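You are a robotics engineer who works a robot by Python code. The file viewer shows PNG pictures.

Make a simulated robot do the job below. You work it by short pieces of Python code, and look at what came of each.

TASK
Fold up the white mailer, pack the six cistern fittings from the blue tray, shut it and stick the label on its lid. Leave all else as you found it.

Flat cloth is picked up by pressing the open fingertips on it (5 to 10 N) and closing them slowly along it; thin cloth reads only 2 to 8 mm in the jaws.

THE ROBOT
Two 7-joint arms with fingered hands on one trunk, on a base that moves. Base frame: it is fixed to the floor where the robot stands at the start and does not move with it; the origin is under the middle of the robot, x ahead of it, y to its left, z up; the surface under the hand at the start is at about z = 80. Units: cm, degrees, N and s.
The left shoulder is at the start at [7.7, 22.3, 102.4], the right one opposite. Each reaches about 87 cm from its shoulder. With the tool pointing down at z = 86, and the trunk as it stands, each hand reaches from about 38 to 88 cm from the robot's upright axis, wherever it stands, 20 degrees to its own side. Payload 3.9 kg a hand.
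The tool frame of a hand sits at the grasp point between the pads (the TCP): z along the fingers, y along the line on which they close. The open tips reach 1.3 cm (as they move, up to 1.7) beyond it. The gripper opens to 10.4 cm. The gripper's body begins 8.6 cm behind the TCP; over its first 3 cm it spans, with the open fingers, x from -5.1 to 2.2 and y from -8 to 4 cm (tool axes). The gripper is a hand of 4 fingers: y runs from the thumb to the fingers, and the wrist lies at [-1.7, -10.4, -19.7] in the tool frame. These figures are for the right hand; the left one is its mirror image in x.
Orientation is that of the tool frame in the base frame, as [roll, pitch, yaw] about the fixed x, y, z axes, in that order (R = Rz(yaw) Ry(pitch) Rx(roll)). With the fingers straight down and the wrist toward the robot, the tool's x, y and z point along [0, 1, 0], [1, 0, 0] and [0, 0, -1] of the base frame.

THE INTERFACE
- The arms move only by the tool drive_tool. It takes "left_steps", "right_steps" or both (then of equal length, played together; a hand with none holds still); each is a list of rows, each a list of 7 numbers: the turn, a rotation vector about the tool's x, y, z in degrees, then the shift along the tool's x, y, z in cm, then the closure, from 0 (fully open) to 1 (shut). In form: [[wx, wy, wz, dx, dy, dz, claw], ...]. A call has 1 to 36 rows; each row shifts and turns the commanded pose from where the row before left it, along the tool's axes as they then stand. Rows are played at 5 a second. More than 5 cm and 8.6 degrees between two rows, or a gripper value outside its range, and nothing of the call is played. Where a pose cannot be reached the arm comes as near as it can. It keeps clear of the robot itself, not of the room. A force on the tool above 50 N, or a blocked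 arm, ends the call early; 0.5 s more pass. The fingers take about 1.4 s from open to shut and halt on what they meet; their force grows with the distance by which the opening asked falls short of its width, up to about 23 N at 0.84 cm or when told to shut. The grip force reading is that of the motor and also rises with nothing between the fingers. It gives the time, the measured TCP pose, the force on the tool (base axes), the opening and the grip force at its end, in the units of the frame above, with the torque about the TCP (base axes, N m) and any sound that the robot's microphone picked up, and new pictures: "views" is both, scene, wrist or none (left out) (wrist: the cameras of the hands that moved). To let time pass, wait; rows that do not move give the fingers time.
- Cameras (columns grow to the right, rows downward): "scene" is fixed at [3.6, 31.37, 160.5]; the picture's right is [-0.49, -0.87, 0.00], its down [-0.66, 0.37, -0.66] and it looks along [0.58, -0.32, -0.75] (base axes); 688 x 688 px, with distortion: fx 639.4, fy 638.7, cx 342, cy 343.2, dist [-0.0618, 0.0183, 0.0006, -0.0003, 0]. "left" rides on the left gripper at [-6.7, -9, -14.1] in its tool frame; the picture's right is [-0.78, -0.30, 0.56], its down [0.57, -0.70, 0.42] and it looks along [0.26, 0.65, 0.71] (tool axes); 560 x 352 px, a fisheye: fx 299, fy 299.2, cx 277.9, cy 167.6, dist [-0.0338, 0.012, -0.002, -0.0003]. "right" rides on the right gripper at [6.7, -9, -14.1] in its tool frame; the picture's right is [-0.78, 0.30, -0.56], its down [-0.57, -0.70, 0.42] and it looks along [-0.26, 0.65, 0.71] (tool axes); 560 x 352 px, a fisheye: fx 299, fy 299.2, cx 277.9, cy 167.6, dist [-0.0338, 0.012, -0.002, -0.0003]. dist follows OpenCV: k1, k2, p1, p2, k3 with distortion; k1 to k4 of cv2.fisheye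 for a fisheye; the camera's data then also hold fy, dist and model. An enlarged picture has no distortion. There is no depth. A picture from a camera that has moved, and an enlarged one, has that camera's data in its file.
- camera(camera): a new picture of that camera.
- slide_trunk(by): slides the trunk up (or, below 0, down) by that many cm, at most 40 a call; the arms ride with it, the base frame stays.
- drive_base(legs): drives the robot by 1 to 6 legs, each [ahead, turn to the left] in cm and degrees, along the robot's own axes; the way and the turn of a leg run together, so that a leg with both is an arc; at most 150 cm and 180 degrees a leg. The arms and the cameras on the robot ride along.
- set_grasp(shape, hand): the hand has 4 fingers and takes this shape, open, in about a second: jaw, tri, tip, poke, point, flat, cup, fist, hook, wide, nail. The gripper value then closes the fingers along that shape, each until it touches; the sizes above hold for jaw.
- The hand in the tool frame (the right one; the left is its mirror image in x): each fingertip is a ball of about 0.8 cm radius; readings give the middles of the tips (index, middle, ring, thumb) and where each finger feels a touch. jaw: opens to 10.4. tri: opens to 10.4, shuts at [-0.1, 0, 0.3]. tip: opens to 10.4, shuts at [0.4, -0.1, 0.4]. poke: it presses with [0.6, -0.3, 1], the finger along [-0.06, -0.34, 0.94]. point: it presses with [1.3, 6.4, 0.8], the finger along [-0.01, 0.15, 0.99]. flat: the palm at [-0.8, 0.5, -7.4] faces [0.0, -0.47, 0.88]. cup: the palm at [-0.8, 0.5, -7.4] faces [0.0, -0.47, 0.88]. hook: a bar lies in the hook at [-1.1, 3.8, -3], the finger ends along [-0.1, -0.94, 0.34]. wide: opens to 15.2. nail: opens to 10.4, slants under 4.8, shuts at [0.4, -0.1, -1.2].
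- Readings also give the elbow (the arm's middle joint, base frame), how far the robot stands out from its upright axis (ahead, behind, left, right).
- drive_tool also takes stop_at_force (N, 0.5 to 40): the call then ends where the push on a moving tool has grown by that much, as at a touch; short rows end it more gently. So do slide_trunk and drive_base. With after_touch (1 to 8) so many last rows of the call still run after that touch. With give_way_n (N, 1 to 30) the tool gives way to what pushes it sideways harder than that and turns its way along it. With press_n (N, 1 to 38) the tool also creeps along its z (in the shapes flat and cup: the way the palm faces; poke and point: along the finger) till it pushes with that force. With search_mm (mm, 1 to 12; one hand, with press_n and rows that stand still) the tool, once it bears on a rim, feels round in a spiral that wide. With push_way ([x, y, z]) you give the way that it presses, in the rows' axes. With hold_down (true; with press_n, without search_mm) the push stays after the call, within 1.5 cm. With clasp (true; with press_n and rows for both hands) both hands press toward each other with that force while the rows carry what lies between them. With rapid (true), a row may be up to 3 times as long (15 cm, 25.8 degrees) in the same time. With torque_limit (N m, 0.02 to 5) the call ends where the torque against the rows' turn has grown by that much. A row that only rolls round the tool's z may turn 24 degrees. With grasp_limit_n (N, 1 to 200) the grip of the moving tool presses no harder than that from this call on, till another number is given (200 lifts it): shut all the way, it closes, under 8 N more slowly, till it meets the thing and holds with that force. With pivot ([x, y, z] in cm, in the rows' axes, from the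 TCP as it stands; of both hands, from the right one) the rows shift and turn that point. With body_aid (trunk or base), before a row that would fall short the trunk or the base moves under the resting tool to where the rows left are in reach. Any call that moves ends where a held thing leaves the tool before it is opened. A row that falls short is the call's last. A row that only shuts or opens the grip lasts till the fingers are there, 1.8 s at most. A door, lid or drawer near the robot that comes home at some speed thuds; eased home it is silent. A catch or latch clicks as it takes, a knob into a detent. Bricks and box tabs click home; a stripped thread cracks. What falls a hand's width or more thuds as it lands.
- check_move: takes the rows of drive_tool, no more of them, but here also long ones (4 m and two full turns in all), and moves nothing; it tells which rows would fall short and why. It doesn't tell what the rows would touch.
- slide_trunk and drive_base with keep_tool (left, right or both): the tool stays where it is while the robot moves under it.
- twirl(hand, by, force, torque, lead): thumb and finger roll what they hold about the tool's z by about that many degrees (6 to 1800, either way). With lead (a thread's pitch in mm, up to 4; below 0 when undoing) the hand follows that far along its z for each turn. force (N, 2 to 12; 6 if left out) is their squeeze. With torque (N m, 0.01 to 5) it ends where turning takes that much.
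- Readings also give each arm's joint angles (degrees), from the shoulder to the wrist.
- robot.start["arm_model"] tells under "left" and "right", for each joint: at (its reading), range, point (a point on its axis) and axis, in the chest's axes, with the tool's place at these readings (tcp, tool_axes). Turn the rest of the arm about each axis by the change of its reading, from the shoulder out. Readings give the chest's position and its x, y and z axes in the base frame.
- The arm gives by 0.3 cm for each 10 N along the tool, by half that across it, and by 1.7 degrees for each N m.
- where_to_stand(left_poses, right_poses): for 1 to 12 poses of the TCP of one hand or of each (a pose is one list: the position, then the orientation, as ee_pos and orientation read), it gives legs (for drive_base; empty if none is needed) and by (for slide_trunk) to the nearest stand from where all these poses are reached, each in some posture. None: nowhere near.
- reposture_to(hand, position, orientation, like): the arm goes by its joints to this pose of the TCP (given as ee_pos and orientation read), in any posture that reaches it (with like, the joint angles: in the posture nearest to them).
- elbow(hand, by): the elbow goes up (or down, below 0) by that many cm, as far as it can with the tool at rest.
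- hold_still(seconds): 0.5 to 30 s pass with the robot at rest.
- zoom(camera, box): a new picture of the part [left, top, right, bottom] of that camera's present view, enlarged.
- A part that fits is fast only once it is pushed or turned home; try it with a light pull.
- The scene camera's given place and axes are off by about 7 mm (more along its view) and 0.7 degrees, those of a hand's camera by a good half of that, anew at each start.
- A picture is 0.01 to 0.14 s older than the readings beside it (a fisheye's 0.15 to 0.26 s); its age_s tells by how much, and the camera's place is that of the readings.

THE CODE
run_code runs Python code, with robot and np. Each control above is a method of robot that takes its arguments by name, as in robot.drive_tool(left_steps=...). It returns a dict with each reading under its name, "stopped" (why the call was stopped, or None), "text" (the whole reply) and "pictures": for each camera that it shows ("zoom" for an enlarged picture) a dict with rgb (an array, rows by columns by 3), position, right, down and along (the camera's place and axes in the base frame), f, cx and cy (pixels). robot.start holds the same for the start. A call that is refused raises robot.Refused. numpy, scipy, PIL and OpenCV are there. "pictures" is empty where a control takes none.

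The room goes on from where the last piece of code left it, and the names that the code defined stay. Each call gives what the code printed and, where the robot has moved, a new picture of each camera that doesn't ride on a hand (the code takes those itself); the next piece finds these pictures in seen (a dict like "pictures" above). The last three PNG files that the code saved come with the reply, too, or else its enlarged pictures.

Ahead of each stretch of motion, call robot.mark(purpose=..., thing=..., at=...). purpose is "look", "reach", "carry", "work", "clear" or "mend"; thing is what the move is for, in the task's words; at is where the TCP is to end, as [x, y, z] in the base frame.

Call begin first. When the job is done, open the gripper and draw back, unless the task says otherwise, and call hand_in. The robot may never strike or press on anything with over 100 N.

Request:
begin()

```text
The code runs in /workdir/runs/start0.
time_s: 0.0
left_ee_pos: [51.58, 32.07, 93.71]
left_orientation: [180.0, 0.0, 90.1]
left_force: [0.6, -0.1, -0.8]
left_torque: [-0.01, 0.03, -0.01]
left_grip_width: 10.38
left_finger_force: 0.0
left_shape: jaw
left_fingertips: [[-1.13, 5.97, 0.37], [1.12, 6.01, 0.48], [3.54, 6.08, -0.06], [-0.01, -6.03, 0.05]]
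left_joint angles: [20.6, 59.4, 6.4, 130.0, 57.0, -100.6, 36.1]
left_elbow: [17.91, 46.65, 90.01]
right_ee_pos: [56.95, -15.4, 93.12]
right_orientation: [179.9, 0.1, 90.0]
right_force: [-0.2, 0.1, -0.2]
right_torque: [-0.02, -0.02, 0.02]
right_grip_width: 10.34
right_finger_force: 0.0
right_shape: jaw
right_fingertips: [[1.22, 5.98, 0.29], [-1.16, 5.98, 0.36], [-3.51, 5.87, -0.07], [-0.01, -5.99, 0.16]]
right_joint angles: [60.9, 64.9, -33.7, 105.6, -116.9, 88.6, -134.8]
right_elbow: [27.86, -43.68, 101.69]
trunk travel left (down, up): [-47.5, 46.5]
robot x, y, heading: [-0.07, 0.13, -0.1]
stands out: [64.8, 23.5, 54.7, 51.5]
chest position: [0.07, 0.01, 102.12]
chest axes: [[1.0, 0.0, -0.0002], [0.0, 1.0, 0.0], [0.0002, 0.0, 1.0]]
at 0 s; pictures: scene
```

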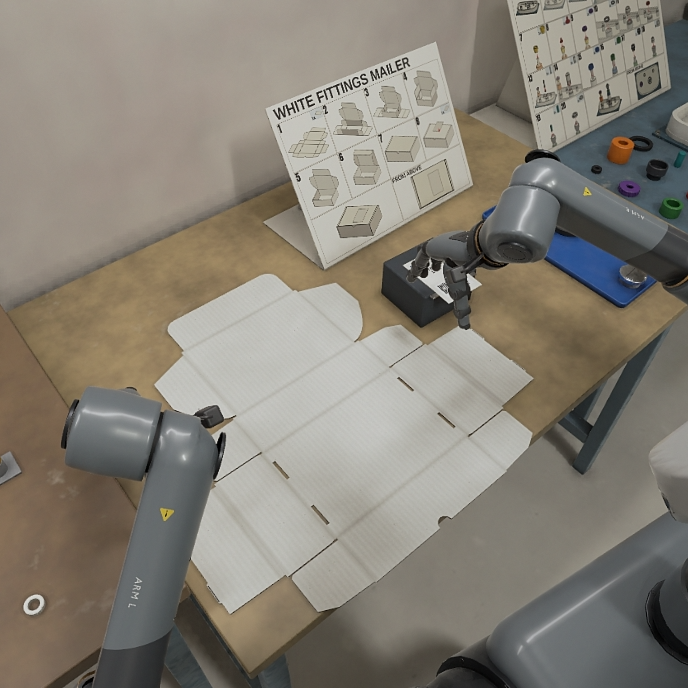

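```python
import numpy as np, cv2, json
from PIL import Image
print(robot.start.keys())
print(json.dumps(robot.start['arm_model'], default=lambda o: np.asarray(o).tolist()))
def save(p,name):
    Image.fromarray(np.asarray(p['rgb']).astype(np.uint8)).save(name)
z=robot.zoom(camera='scene',box=[255,35,485,275]); save(z['pictures']['zoom'],'z1.png')
print({k:(v if k!='rgb' else v.shape) for k,v in z['pictures']['zoom'].items()})
l=robot.camera(camera='left'); save(l['pictures']['left'],'l.png')
r=robot.camera(camera='right'); save(r['pictures']['right'],'r.png')
print({k:(v if k!='rgb' else v.shape) for k,v in r['pictures']['right'].items()})
```

```text
dict_keys(['stopped', 'text', 'time_s', 'left_ee_pos', 'left_orientation', 'left_force', 'left_torque', 'left_grip_width', 'left_finger_force', 'left_shape', 'left_fingertips', 'left_joint angles', 'left_elbow', 'right_ee_pos', 'right_orientation', 'right_force', 'right_torque', 'right_grip_width', 'right_finger_force', 'right_shape', 'right_fingertips', 'right_joint angles', 'right_elbow', 'trunk travel left (down, up)', 'robot x, y, heading', 'stands out', 'chest position', 'chest axes', 'pictures', 'arm_model'])
{"left": {"at": [20.62, 59.36, 6.37, 130.04, 57.01, -100.57, 36.12], "range": [[-66.0, 170.0], [-23.0, 147.0], [-147.0, 147.0], [2.0, 144.0], [-164.0, 164.0], [-115.0, 115.0], [-172.0, 172.0]], "point": [[6.98, 15.35, 0.01], [7.71, 22.26, 0.13], [9.97, 29.6, -3.89], [17.95, 46.6, -12.02], [25.99, 42.13, -5.45], [41.03, 33.67, 11.2], [44.34, 33.67, 6.81]], "axis": [[0.0, -0.9553, -0.2956], [0.9359, -0.1041, 0.3367], [-0.2611, -0.8464, 0.4641], [0.3391, -0.5306, -0.7768], [-0.5239, 0.5794, -0.6244], [-0.4708, -0.8078, -0.3545], [-0.6016, 0.0001, 0.7988]], "slides": [false, false, false, false, false, false, false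], "tcp": [51.47, 31.99, -8.45], "tool_axes": [[-0.0001, 1.0, -0.0001], [1.0, 0.0001, -0.0002], [-0.0002, -0.0001, -1.0]]}, "right": {"at": [60.87, 64.88, -33.71, 105.56, -116.89, 88.55, -134.82], "range": [[-66.0, 170.0], [-23.0, 147.0], [-147.0, 147.0], [2.0, 144.0], [-164.0, 164.0], [-115.0, 115.0], [-172.0, 172.0]], "point": [[6.98, -15.36, 0.01], [8.78, -22.0, 1.01], [13.88, -28.97, 0.2], [28.05, -43.7, -0.54], [36.65, -37.86, 3.91], [46.55, -17.09, 10.64], [49.86, -17.08, 6.25]], "axis": [[0.0, -0.9554, 0.2955], [-0.4866, -0.2581, -0.8346], [0.588, -0.8033, -0.0944], [-0.2674, -0.3032, 0.9146], [0.5777, 0.7092, 0.404], [-0.5669, 0.7048, -0.4265], [0.6017, 0.0006, -0.7988]], "slides": [false, false, false, false, false, false, false], "tcp": [56.99, -15.39, -9.01], "tool_axes": [[-0.0005, 1.0, 0.0003], [1.0, 0.0005, -0.0002], [-0.0002, 0.0003, -1.0]]}}
{'position': array([  3.6 ,  31.37, 160.5 ]), 'right': array([-0.4855, -0.8742,  0.    ]), 'down': array([-0.6578,  0.3654, -0.6586]), 'along': array([ 0.5758, -0.3198, -0.7525]), 'f': 1790.4, 'cx': 263.7, 'cy': 879.3, 'age_s': 0.055, 'rgb': (688, 688, 3)}
{'position': array([ 47.9 ,  -8.72, 107.32]), 'right': array([ 0.2968, -0.7749,  0.5581]), 'down': array([-0.7007, -0.5737, -0.424 ]), 'along': array([ 0.6488, -0.2653, -0.7133]), 'f': 299.0, 'cx': 277.9, 'cy': 167.6, 'fy': 299.2, 'dist': array([-0.0338,  0.012 , -0.002 , -0.0003]), 'model': 'fisheye', 'age_s': 0.209, 'rgb': (352, 560, 3)}
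at 0 s; pictures: z1.png, l.png, r.png
```

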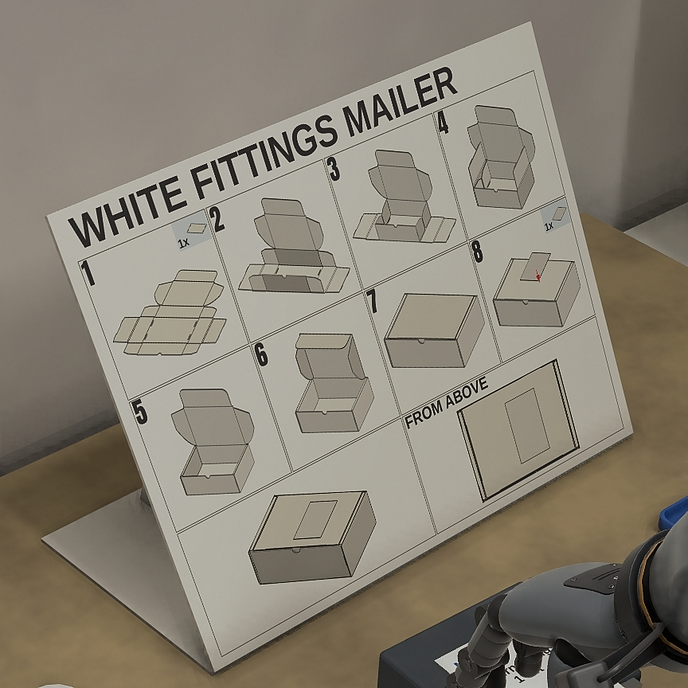

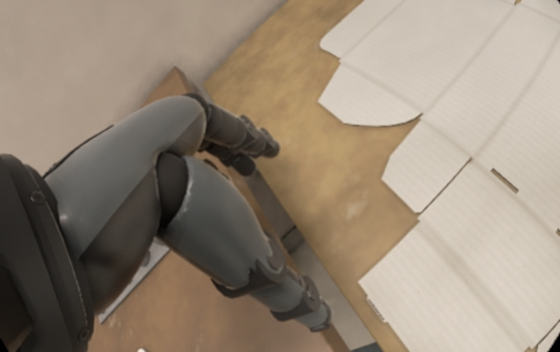

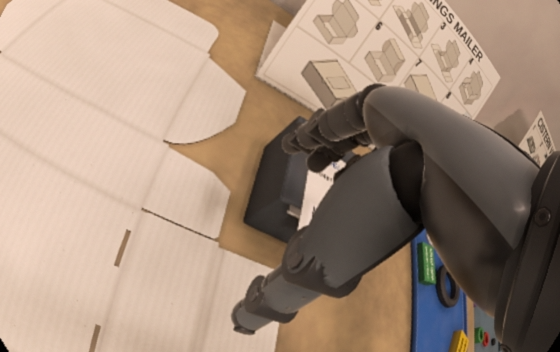

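```python
for i,b in enumerate([[272,85,387,200],[335,55,450,170],[320,135,470,270]]):
    z=robot.zoom(camera='scene',box=b); 
    im=Image.fromarray(z['pictures']['zoom']['rgb']); im=im.resize((im.width*3//2,im.height*3//2),Image.LANCZOS); im.save(f'z{i}.png')
```

```text
at 0 s; pictures: z0.png, z1.png, z2.png
```

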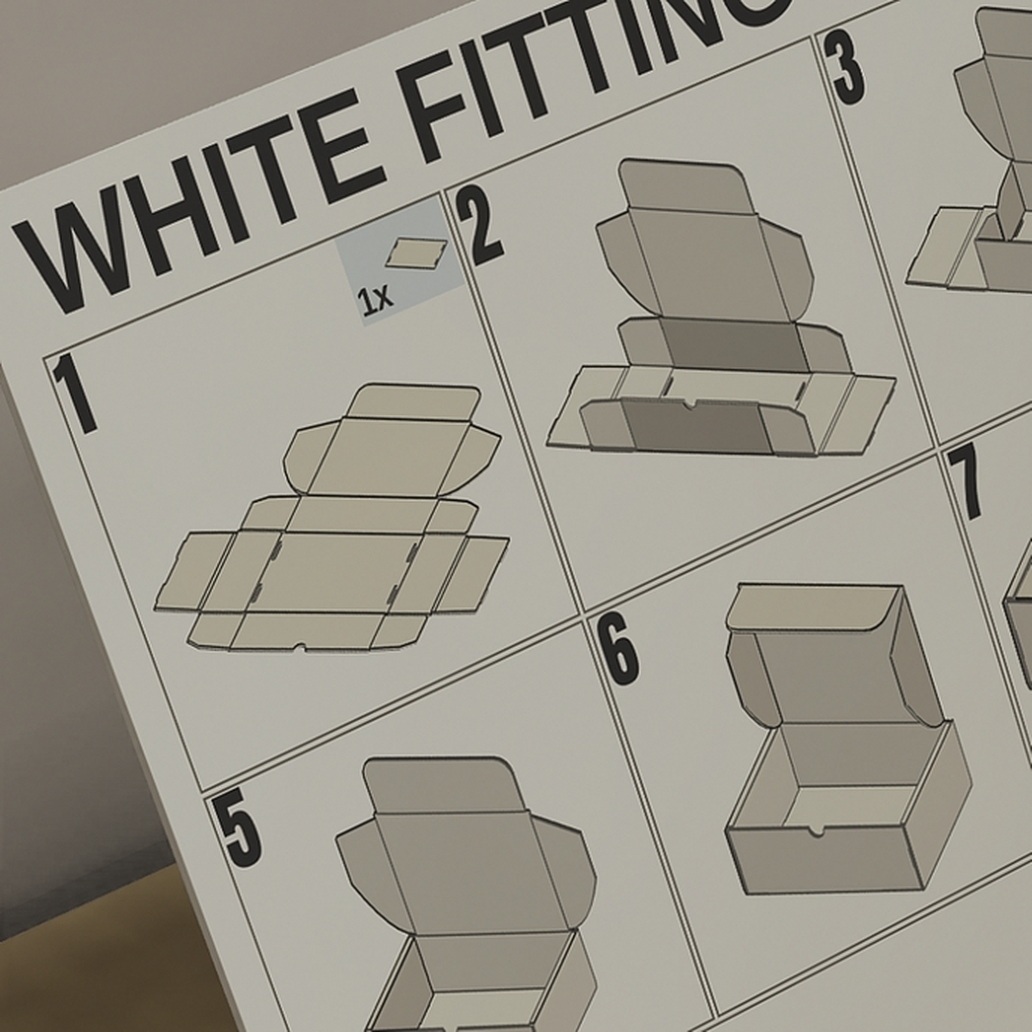

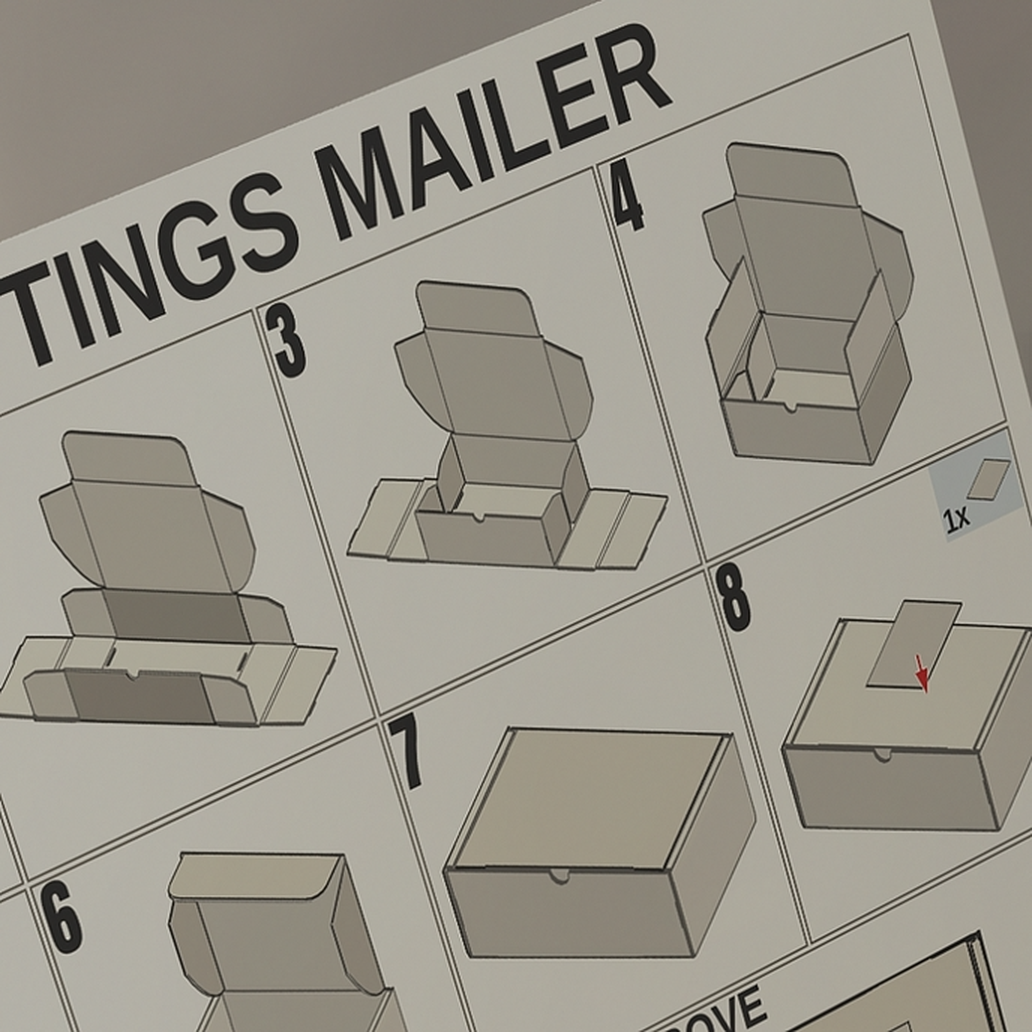

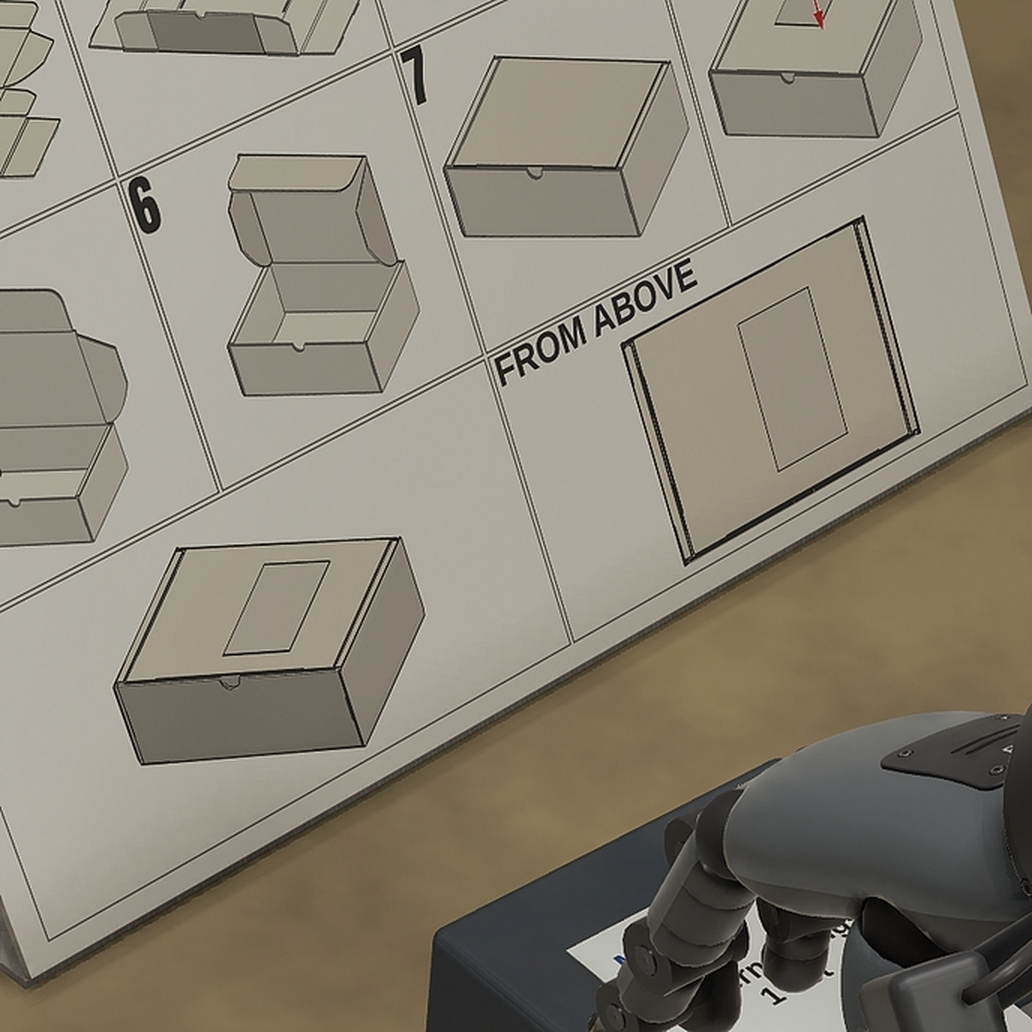

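```python
Z={}
for i,b in enumerate([[140,240,540,640],[370,230,520,380],[470,130,688,348]]):
    z=robot.zoom(camera='scene',box=b); Z[i]=z['pictures']['zoom']
    im=Image.fromarray(z['pictures']['zoom']['rgb']); im=im.resize((im.width*3//2,im.height*3//2),Image.LANCZOS); im.save(f'z{i}.png')
s=robot.camera(camera='scene')['pictures']['scene']
print({k:(v if k!='rgb' else v.shape) for k,v in s.items()})
```

```text
{'position': array([  3.6 ,  31.37, 160.5 ]), 'right': array([-0.4855, -0.8742,  0.    ]), 'down': array([-0.6578,  0.3654, -0.6586]), 'along': array([ 0.5758, -0.3198, -0.7525]), 'f': 639.4, 'cx': 342.0, 'cy': 343.2, 'fy': 638.7, 'dist': array([-0.0618,  0.0183,  0.0006, -0.0003,  0.    ]), 'model': 'radial', 'age_s': 0.055, 'rgb': (688, 688, 3)}
at 0 s; pictures: z0.png, z1.png, z2.png
```

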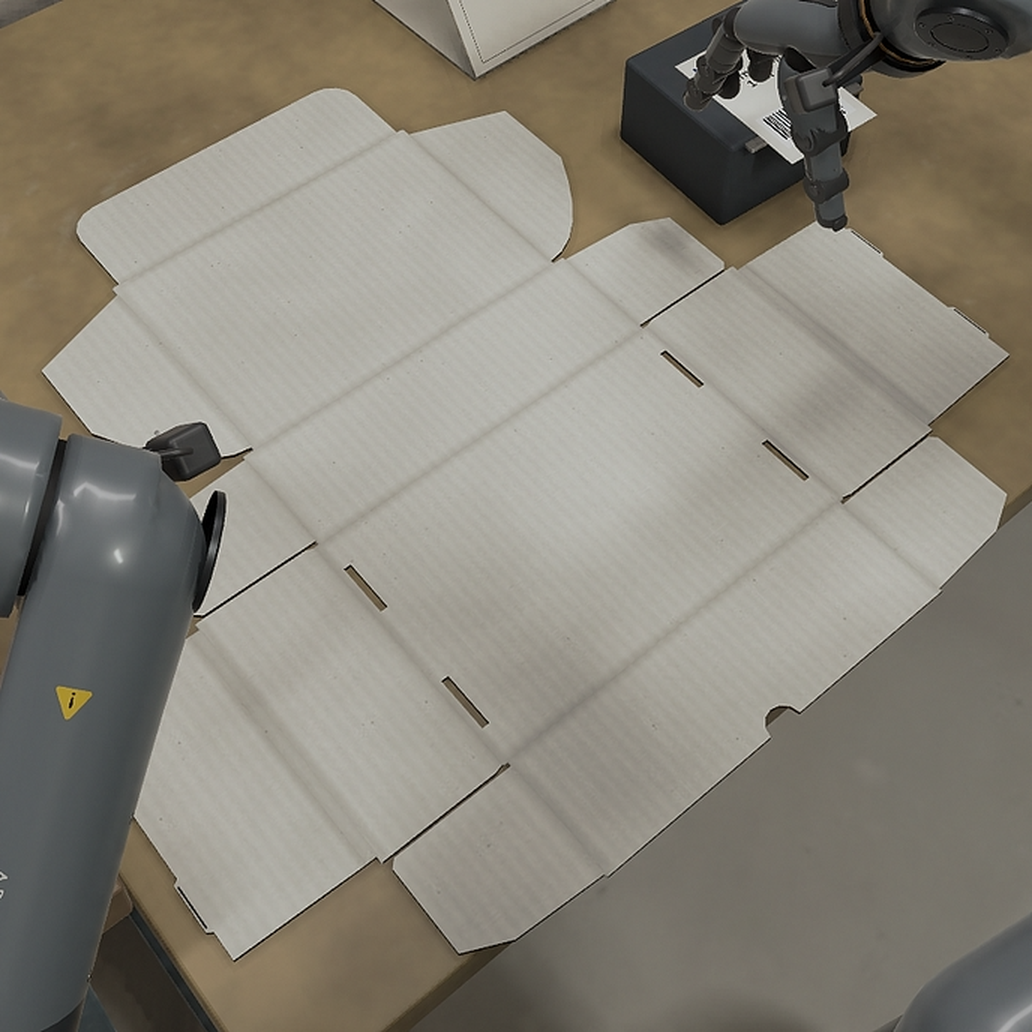

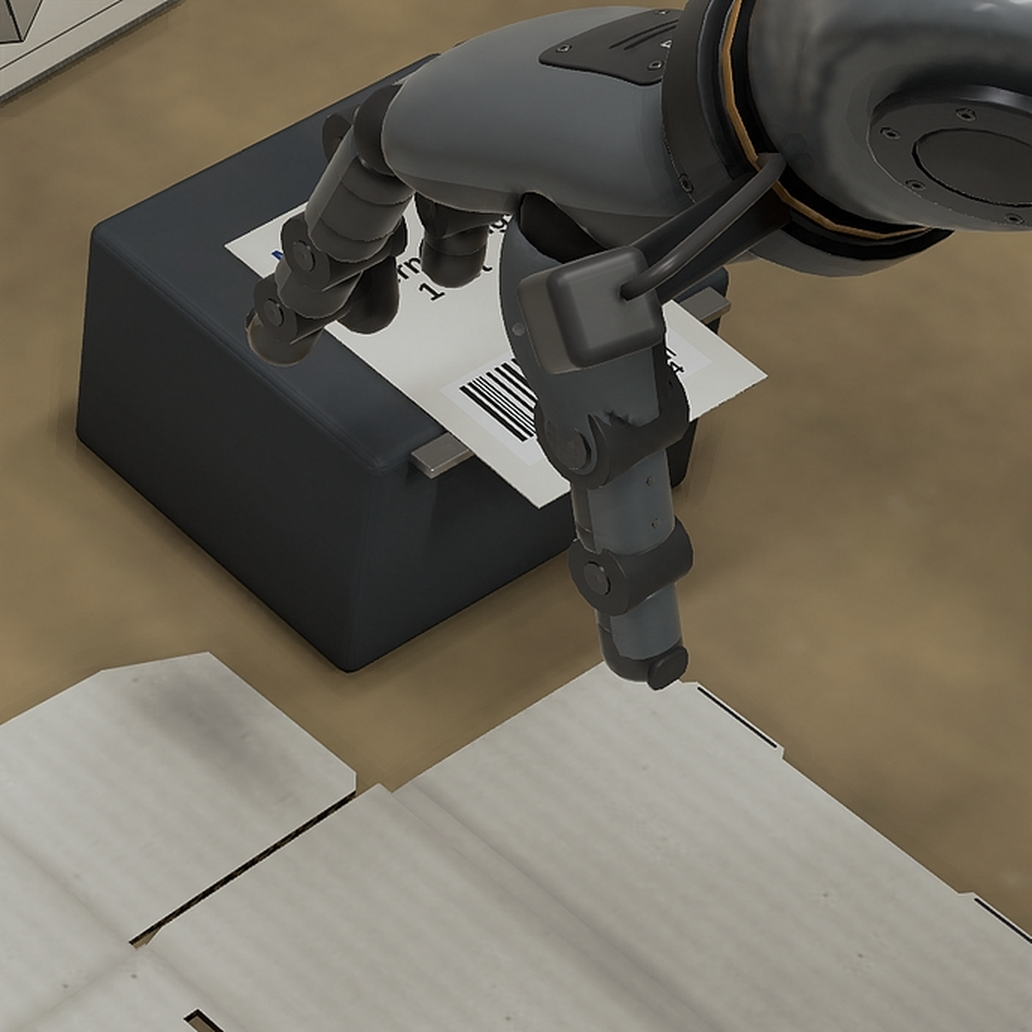

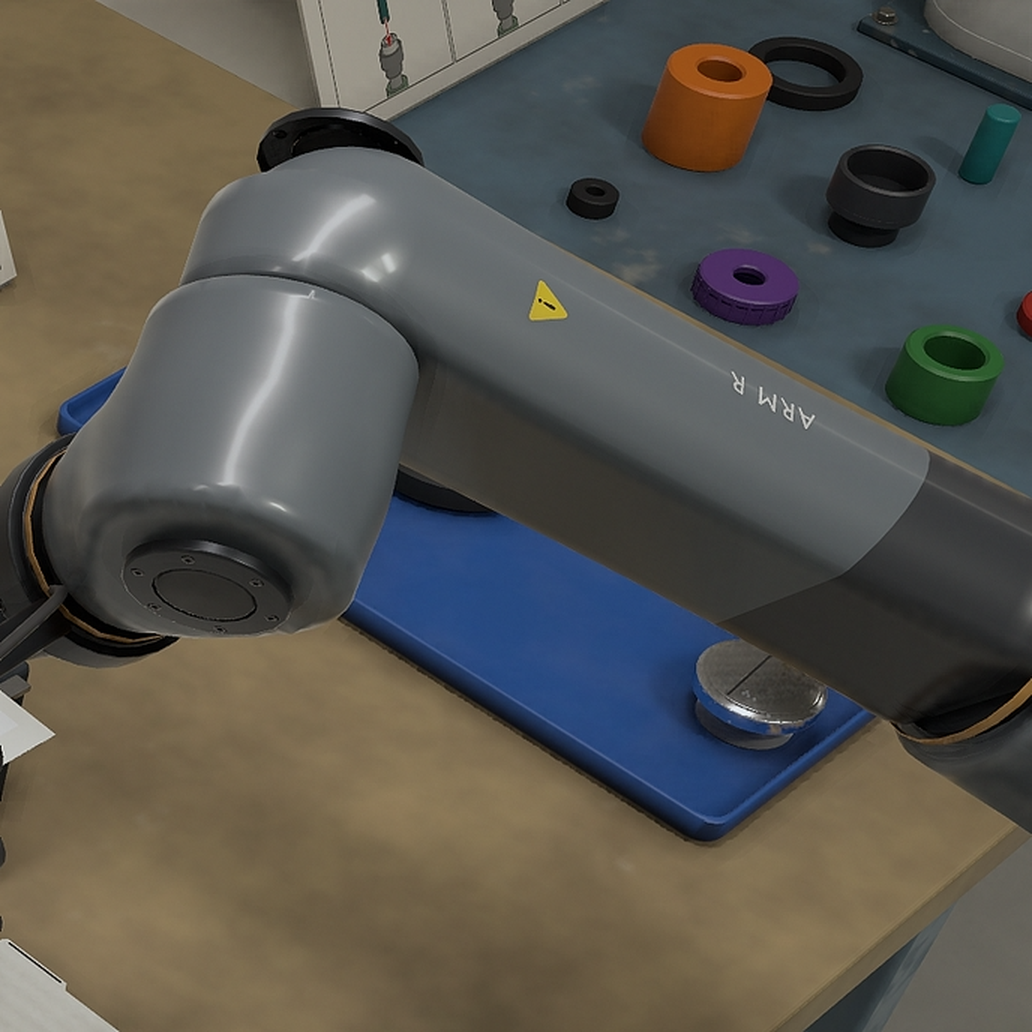

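```python
from scipy.spatial.transform import Rotation as Rot, Slerp
from PIL import ImageDraw
def proj(c,P):
    P=np.atleast_2d(np.asarray(P,float)); d=P-np.asarray(c['position'])
    x=d@np.asarray(c['right']); y=d@np.asarray(c['down']); z=d@np.asarray(c['along'])
    f=c['f']; fy=c.get('fy',f); m=c.get('model',None)
    if m=='fisheye':
        r=np.hypot(x,y); th=np.arctan2(r,z); k=c['dist']
        td=th*(1+k[0]*th**2+k[1]*th**4+k[2]*th**6+k[3]*th**8)
        a=td*x/np.maximum(r,1e-9); b=td*y/np.maximum(r,1e-9)
    else:
        a=x/z; b=y/z
        if m=='radial':
            k1,k2,p1,p2,k3=c['dist']; r2=a*a+b*b; s=1+k1*r2+k2*r2**2+k3*r2**3
            a,b=a*s+2*p1*a*b+p2*(r2+2*a*a), b*s+p1*(r2+2*b*b)+2*p2*a*b
    return np.stack([f*a+c['cx'],fy*b+c['cy']],1)
def ray(c,u,v):
    f=c['f']; fy=c.get('fy',f); m=c.get('model',None)
    a=(u-c['cx'])/f; b=(v-c['cy'])/fy
    if m=='fisheye':
        td=np.hypot(a,b); k=c['dist']; th=td
        for _ in range(20): th=td/(1+k[0]*th**2+k[1]*th**4+k[2]*th**6+k[3]*th**8)
        d=np.array([np.sin(th)*a/max(td,1e-9),np.sin(th)*b/max(td,1e-9),np.cos(th)])
    else:
        if m=='radial':
            K=np.array([[f,0,c['cx']],[0,fy,c['cy']],[0,0,1]])
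            a,b=cv2.undistortPoints(np.array([[[u,v]]],float),K,np.asarray(c['dist'],float))[0,0]
        d=np.array([a,b,1.])
    w=d[0]*np.asarray(c['right'])+d[1]*np.asarray(c['down'])+d[2]*np.asarray(c['along'])
    return w/np.linalg.norm(w)
def onplane(c,u,v,val=80.,ax=2):
    w=ray(c,u,v); p=np.asarray(c['position']); return p+w*(val-p[ax])/w[ax]
def tri(obs):
    A=np.zeros((3,3)); b=np.zeros(3)
    for c,u,v in obs:
        w=ray(c,u,v); M=np.eye(3)-np.outer(w,w); A+=M; b+=M@np.asarray(c['position'])
    P=np.linalg.solve(A,b)
    return P,[np.linalg.norm(np.cross(P-c['position'],ray(c,u,v))) for c,u,v in obs]
def topview(c,x0,x1,y0,y1,z=80.,s=14,grid=5,name=None):
    H=int((x1-x0)*s); W=int((y1-y0)*s)
    X,Y=np.meshgrid(x1-np.arange(H)/s,y1-np.arange(W)/s,indexing='ij')
    uv=proj(c,np.stack([X.ravel(),Y.ravel(),np.full(X.size,z)],1)).astype(np.float32)
    im=cv2.remap(np.ascontiguousarray(c['rgb']),uv[:,0].reshape(H,W),uv[:,1].reshape(H,W),cv2.INTER_CUBIC)
    im=Image.fromarray(im); d=ImageDraw.Draw(im,'RGBA')
    if grid:
        for x in np.arange(np.ceil(x0/grid)*grid,x1,grid):
            d.line([(0,(x1-x)*s),(W,(x1-x)*s)],fill=(255,0,0,60)); d.text((2,(x1-x)*s),f'{x:.0f}',fill=(255,255,0,255))
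        for y in np.arange(np.ceil(y0/grid)*grid,y1,grid):
            d.line([((y1-y)*s,0),((y1-y)*s,H)],fill=(255,0,0,60)); d.text(((y1-y)*s+2,2),f'{y:.0f}',fill=(255,255,0,255))
    if name: im.save(name)
    return im
S0=s; L0=l['pictures']['left']; R0=r['pictures']['right']
topview(Z[0],20,95,-30,45,80.2,14,5,'t0.png')
topview(S0,15,115,-75,55,80.0,8,10,'t1.png')
a=topview(L0,20,95,-30,45,80.2,8,5); b=topview(R0,20,95,-50,25,80.2,8,5)
im=Image.new('RGB',(1200,600)); im.paste(a,(0,0)); im.paste(b,(600,0)); im.save('t2.png')
```

```text
at 0 s; pictures: t0.png, t1.png, t2.png
```

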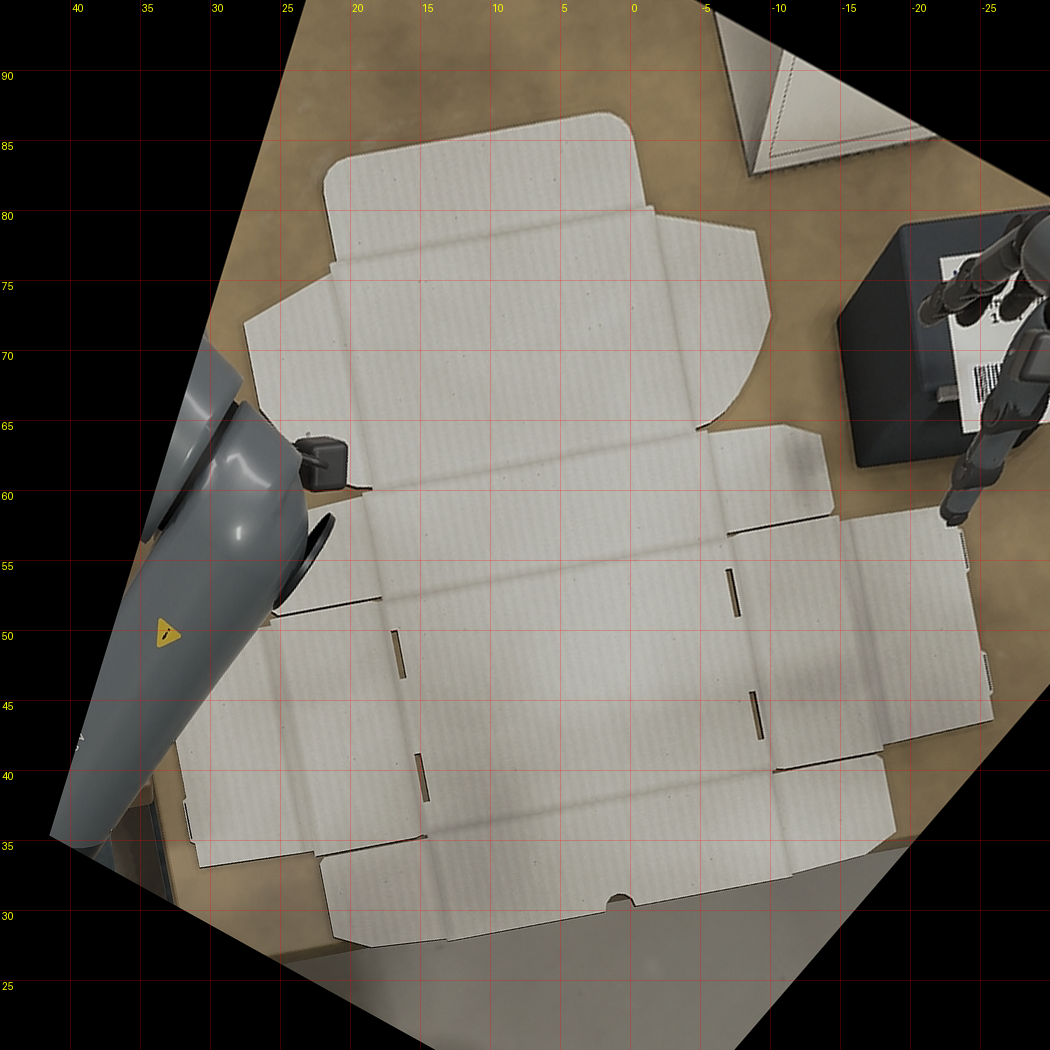

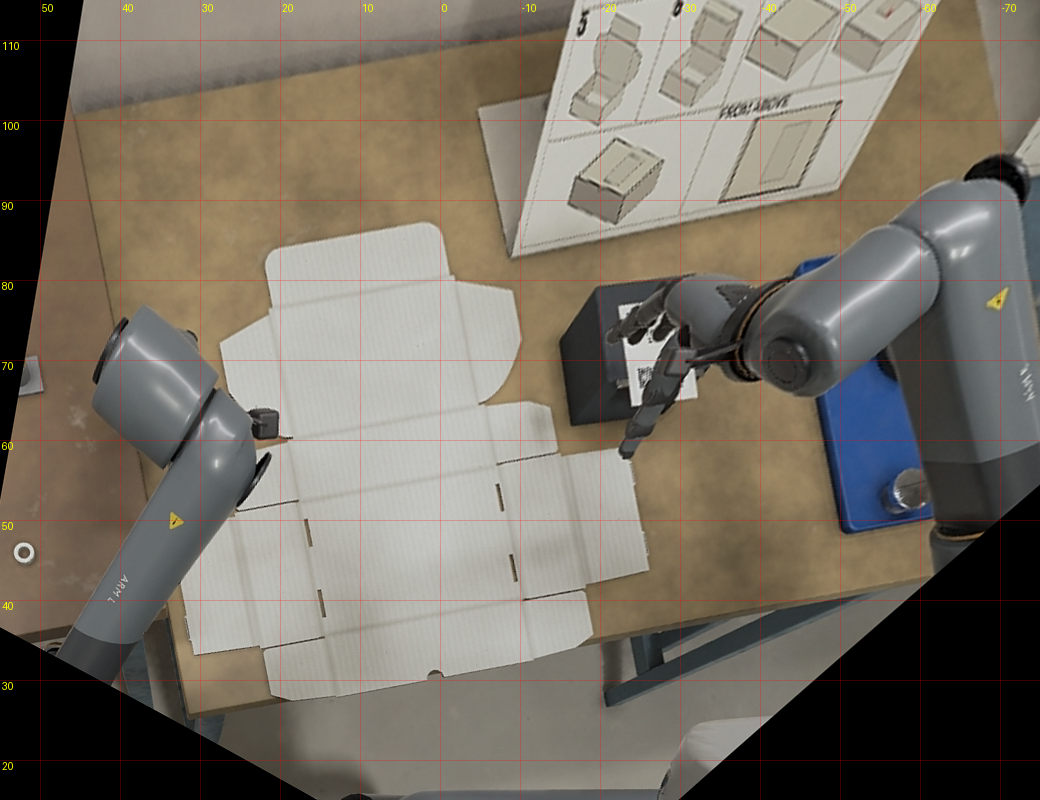

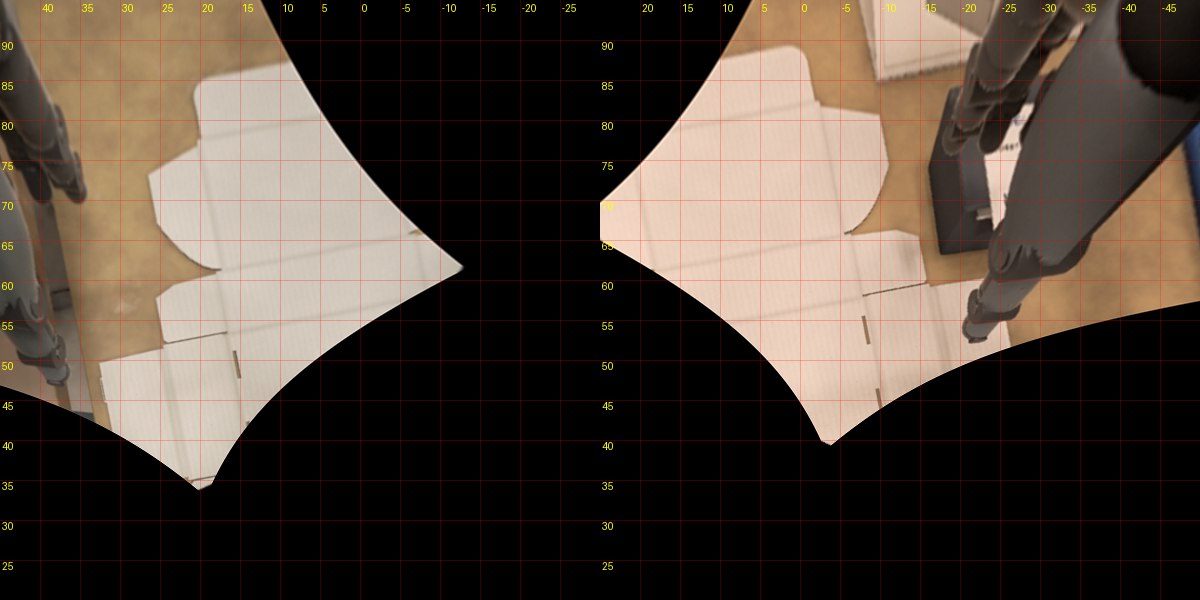

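```python
def zoom(cam,box,name=None,scale=1.0):
    p=robot.zoom(camera=cam,box=[int(b) for b in box])['pictures']['zoom']
    if name:
        im=Image.fromarray(p['rgb'])
        if scale!=1: im=im.resize((int(im.width*scale),int(im.height*scale)),Image.LANCZOS)
        im.save(name)
    return p
ZL1=zoom('left',[300,0,560,200],'a.png',2)
ZL2=zoom('left',[330,150,560,352],'b.png',2)
ZR1=zoom('right',[70,0,330,280],'c.png',2)
for p in (ZL1,ZL2,ZR1): print({k:(v if k!='rgb' else v.shape) for k,v in p.items()})
```

```text
{'position': array([ 42.5 ,  25.37, 107.85]), 'right': array([-0.2967, -0.7763, -0.5562]), 'down': array([-0.7015,  0.5724, -0.4246]), 'along': array([ 0.648 ,  0.2642, -0.7144]), 'f': 242.3, 'cx': 40.3, 'cy': 519.3, 'age_s': 0.167, 'rgb': (560, 560, 3)}
{'position': array([ 42.5 ,  25.37, 107.85]), 'right': array([-0.2967, -0.7763, -0.5562]), 'down': array([-0.7015,  0.5724, -0.4246]), 'along': array([ 0.648 ,  0.2642, -0.7144]), 'f': 250.6, 'cx': 22.4, 'cy': 22.4, 'age_s': 0.167, 'rgb': (560, 560, 3)}
{'position': array([ 47.9 ,  -8.72, 107.32]), 'right': array([ 0.2968, -0.7749,  0.5581]), 'down': array([-0.7007, -0.5737, -0.424 ]), 'along': array([ 0.6488, -0.2653, -0.7133]), 'f': 429.4, 'cx': 452.8, 'cy': 347.8, 'age_s': 0.209, 'rgb': (560, 560, 3)}
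at 0 s; pictures: a.png, b.png, c.png
```

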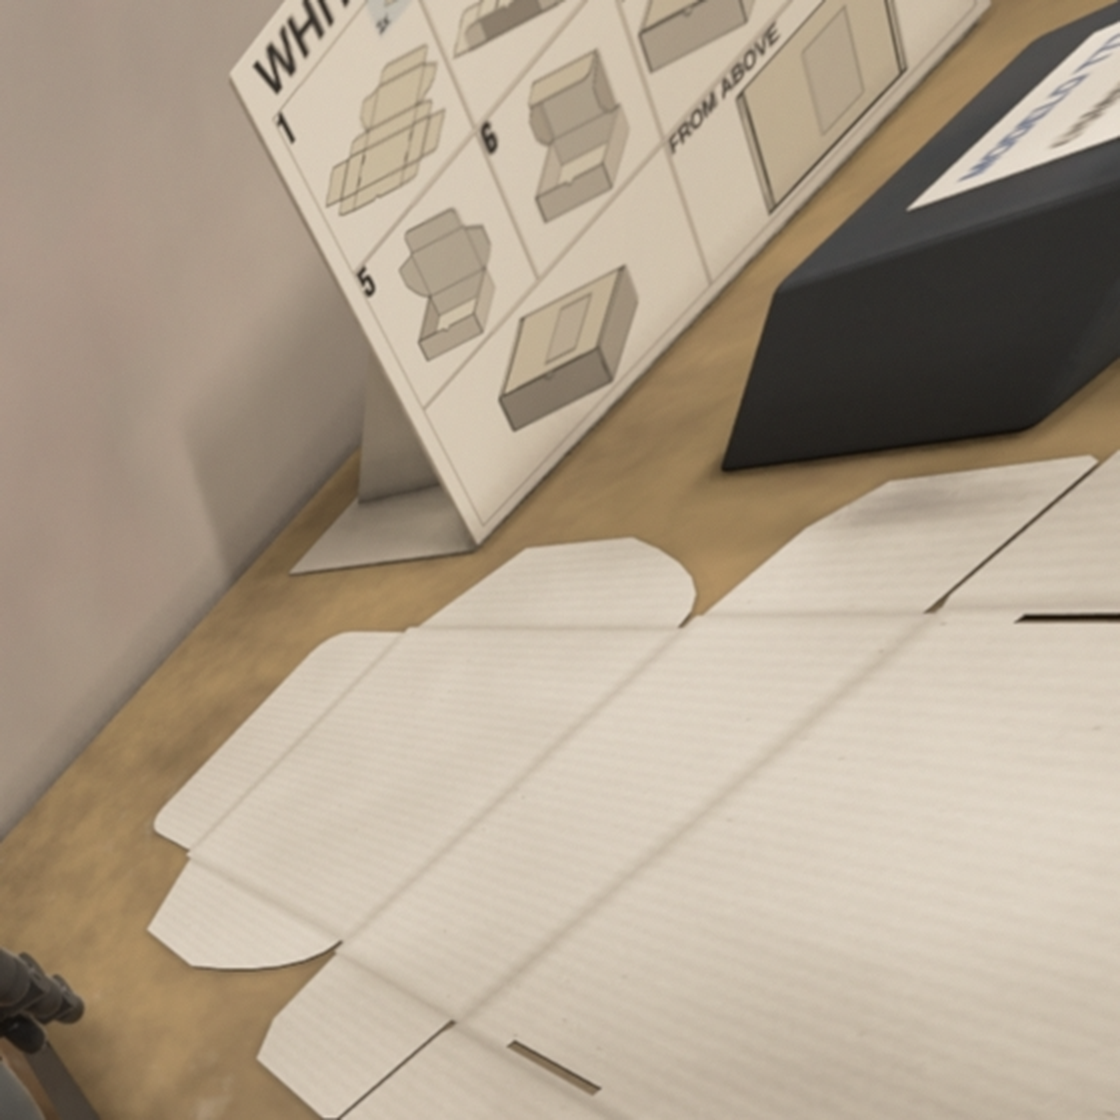

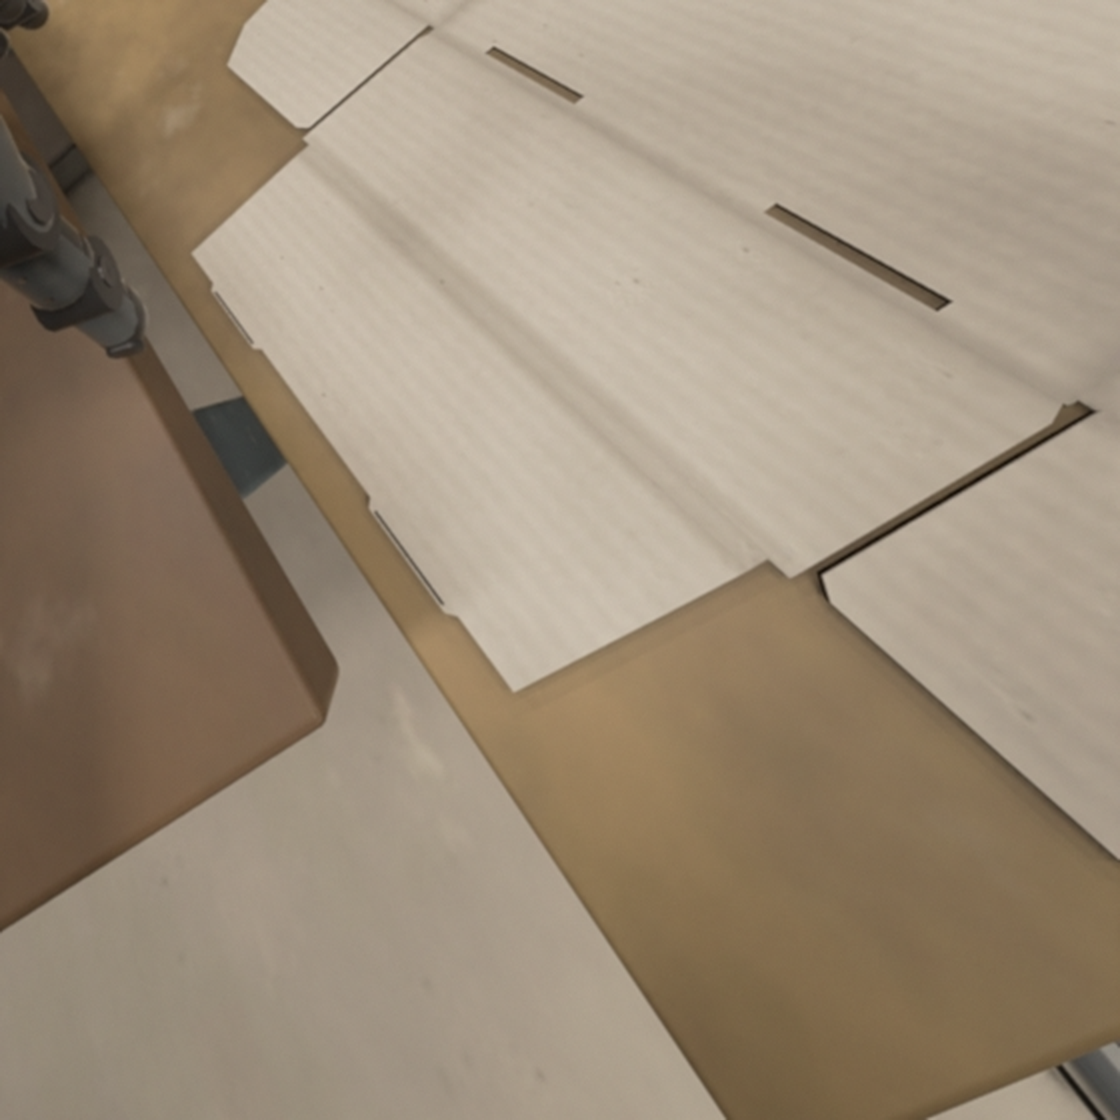

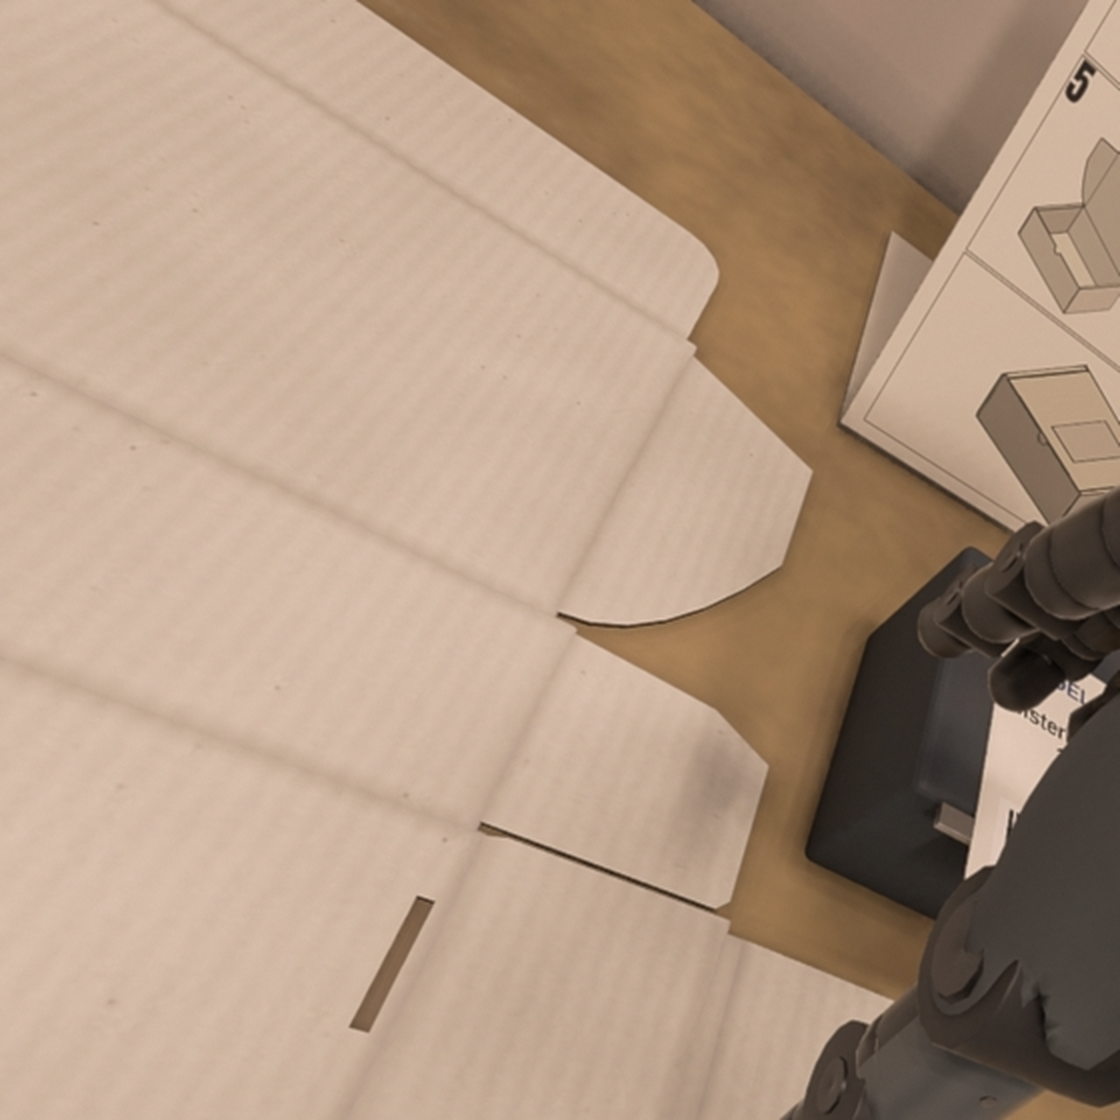

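```python
from scipy.optimize import least_squares
def sc(u,v,k): return ((u+0.5)/k-0.5,(v+0.5)/k-0.5)
OBS={
'A':[('s',Z[0],*sc(42,371,1.5)),('l',ZL1,*sc(148,929,2))],
'B':[('s',Z[0],*sc(113,288,1.5)),('l',ZL1,*sc(187,855,2))],
'C':[('s',Z[0],*sc(402,130,1.5)),('l',ZL1,*sc(409,627,2)),('r',ZR1,*sc(696,346,2))],
'D':[('s',Z[0],*sc(505,111,1.5)),('l',ZL1,*sc(526,548,2)),('r',ZR1,*sc(813,471,2))],
'E':[('s',Z[0],*sc(560,157,1.5)),('l',ZL1,*sc(634,538,2)),('r',ZR1,*sc(783,566,2))],
'F':[('s',Z[0],*sc(668,218,1.5)),('l',ZL1,*sc(890,481,2)),('r',ZR1,*sc(768,766,2))],
'G':[('s',Z[0],*sc(236,959,1.5)),('l',ZL2,*sc(513,691,2))],
'H':[('s',Z[0],*sc(489,722,1.5)),('l',ZL2,*sc(951,301,2))],
'I':[('s',Z[0],*sc(351,564,1.5)),('l',ZL1,*sc(514,1041,2)),('l',ZL2,*sc(493,46,2))],
'J':[('s',Z[0],*sc(476,78,1.5)),('l',ZL1,*sc(478,546,2)),('r',ZR1,*sc(843,424,2))],
'K':[('s',Z[0],*sc(660,353,1.5)),('l',ZL1,*sc(1015,622,2)),('r',ZR1,*sc(417,897,2))],
'M':[('s',Z[0],*sc(385,862,1.5)),('l',ZL2,*sc(790,578,2))],
'N':[('s',Z[0],*sc(552,261,1.5)),('l',ZL1,*sc(680,627,2)),('r',ZR1,*sc(558,614,2))],
'lab':[('s',Z[1],*sc(224,246,1.5)),('l',ZL1,*sc(907,209,2))],
}
def adj(c,p):
    R=Rot.from_rotvec(np.radians(p[3:6])).as_matrix()
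    A=np.stack([c['right'],c['down'],c['along']],1); A2=A@R
    d=dict(c); d['position']=np.asarray(c['position'])+A@p[:3]; d['right'],d['down'],d['along']=A2.T
    return d
names=list(OBS)
P0=np.array([tri([o[1:] for o in OBS[n]])[0] for n in names]); print(dict(zip(names,np.round(P0,2).tolist())))
def res(x):
    cp={'s':x[0:6],'l':x[6:12],'r':x[12:18]}; P=x[18:].reshape(-1,3); out=[]
    for i,n in enumerate(names):
        for k,c,u,v in OBS[n]:
            out+=list((proj(adj(c,cp[k]),P[i])[0]-[u,v])/0.7)
    out+=list(x[0:6]/[.4,.4,.7,.4,.4,.4])+list(x[6:12]/[.25,.25,.35,.25,.25,.25])+list(x[12:18]/[.25,.25,.35,.25,.25,.25])
    zb=[P[names.index(n),2] for n in 'HIK']; out+=list((np.array(zb)-np.mean(zb))/0.03)
    return np.array(out)
sol=least_squares(res,np.r_[np.zeros(18),P0.ravel()])
print(np.round(sol.x[:18].reshape(3,6),2), sol.cost)
for n,p in zip(names,sol.x[18:].reshape(-1,3)): print(n,np.round(p,2))
CP={'scene':sol.x[0:6],'left':sol.x[6:12],'right':sol.x[12:18]}
zoom('scene',[170,520,270,620],'a.png',1.5); zoom('scene',[140,300,240,400],'b.png',1.5); zoom('scene',[450,330,550,430],'c.png',1.5)
```

```text
{'A': [71.21, 27.01, 81.43], 'B': [72.82, 21.43, 83.85], 'C': [81.05, -2.18, 80.58], 'D': [79.24, -9.51, 80.61], 'E': [73.36, -10.77, 80.42], 'F': [64.95, -14.35, 80.25], 'G': [33.7, 30.3, 78.2], 'H': [38.64, 13.44, 79.05], 'I': [51.2, 15.7, 79.3], 'J': [83.17, -9.34, 80.77], 'K': [55.3, -7.56, 80.04], 'M': [34.53, 21.68, 78.37], 'N': [65.35, -5.4, 80.2], 'lab': [69.76, -16.74, 88.33]}
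[[-0.19 -0.27  0.24  0.6   0.32 -0.14]
 [-0.08  0.05 -0.44 -0.07 -0.14  0.06]
 [-0.08  0.1   0.39 -0.06 -0.08  0.01]] 8.134357031385795
A [73.6  26.58 79.73]
B [78.04 20.31 79.74]
C [81.48 -2.66 80.66]
D [ 79.71 -10.03  80.67]
E [ 73.63 -11.21  80.66]
F [ 65.03 -14.65  80.71]
G [33.93 29.74 80.51]
H [38.72 13.41 80.67]
I [50.88 15.72 80.67]
J [83.78 -9.9  80.76]
K [55.36 -7.83 80.68]
M [34.72 21.49 80.43]
N [65.44 -5.77 80.63]
lab [ 71.15 -18.49  87.9 ]
at 0 s; pictures: a.png, b.png, c.png
```

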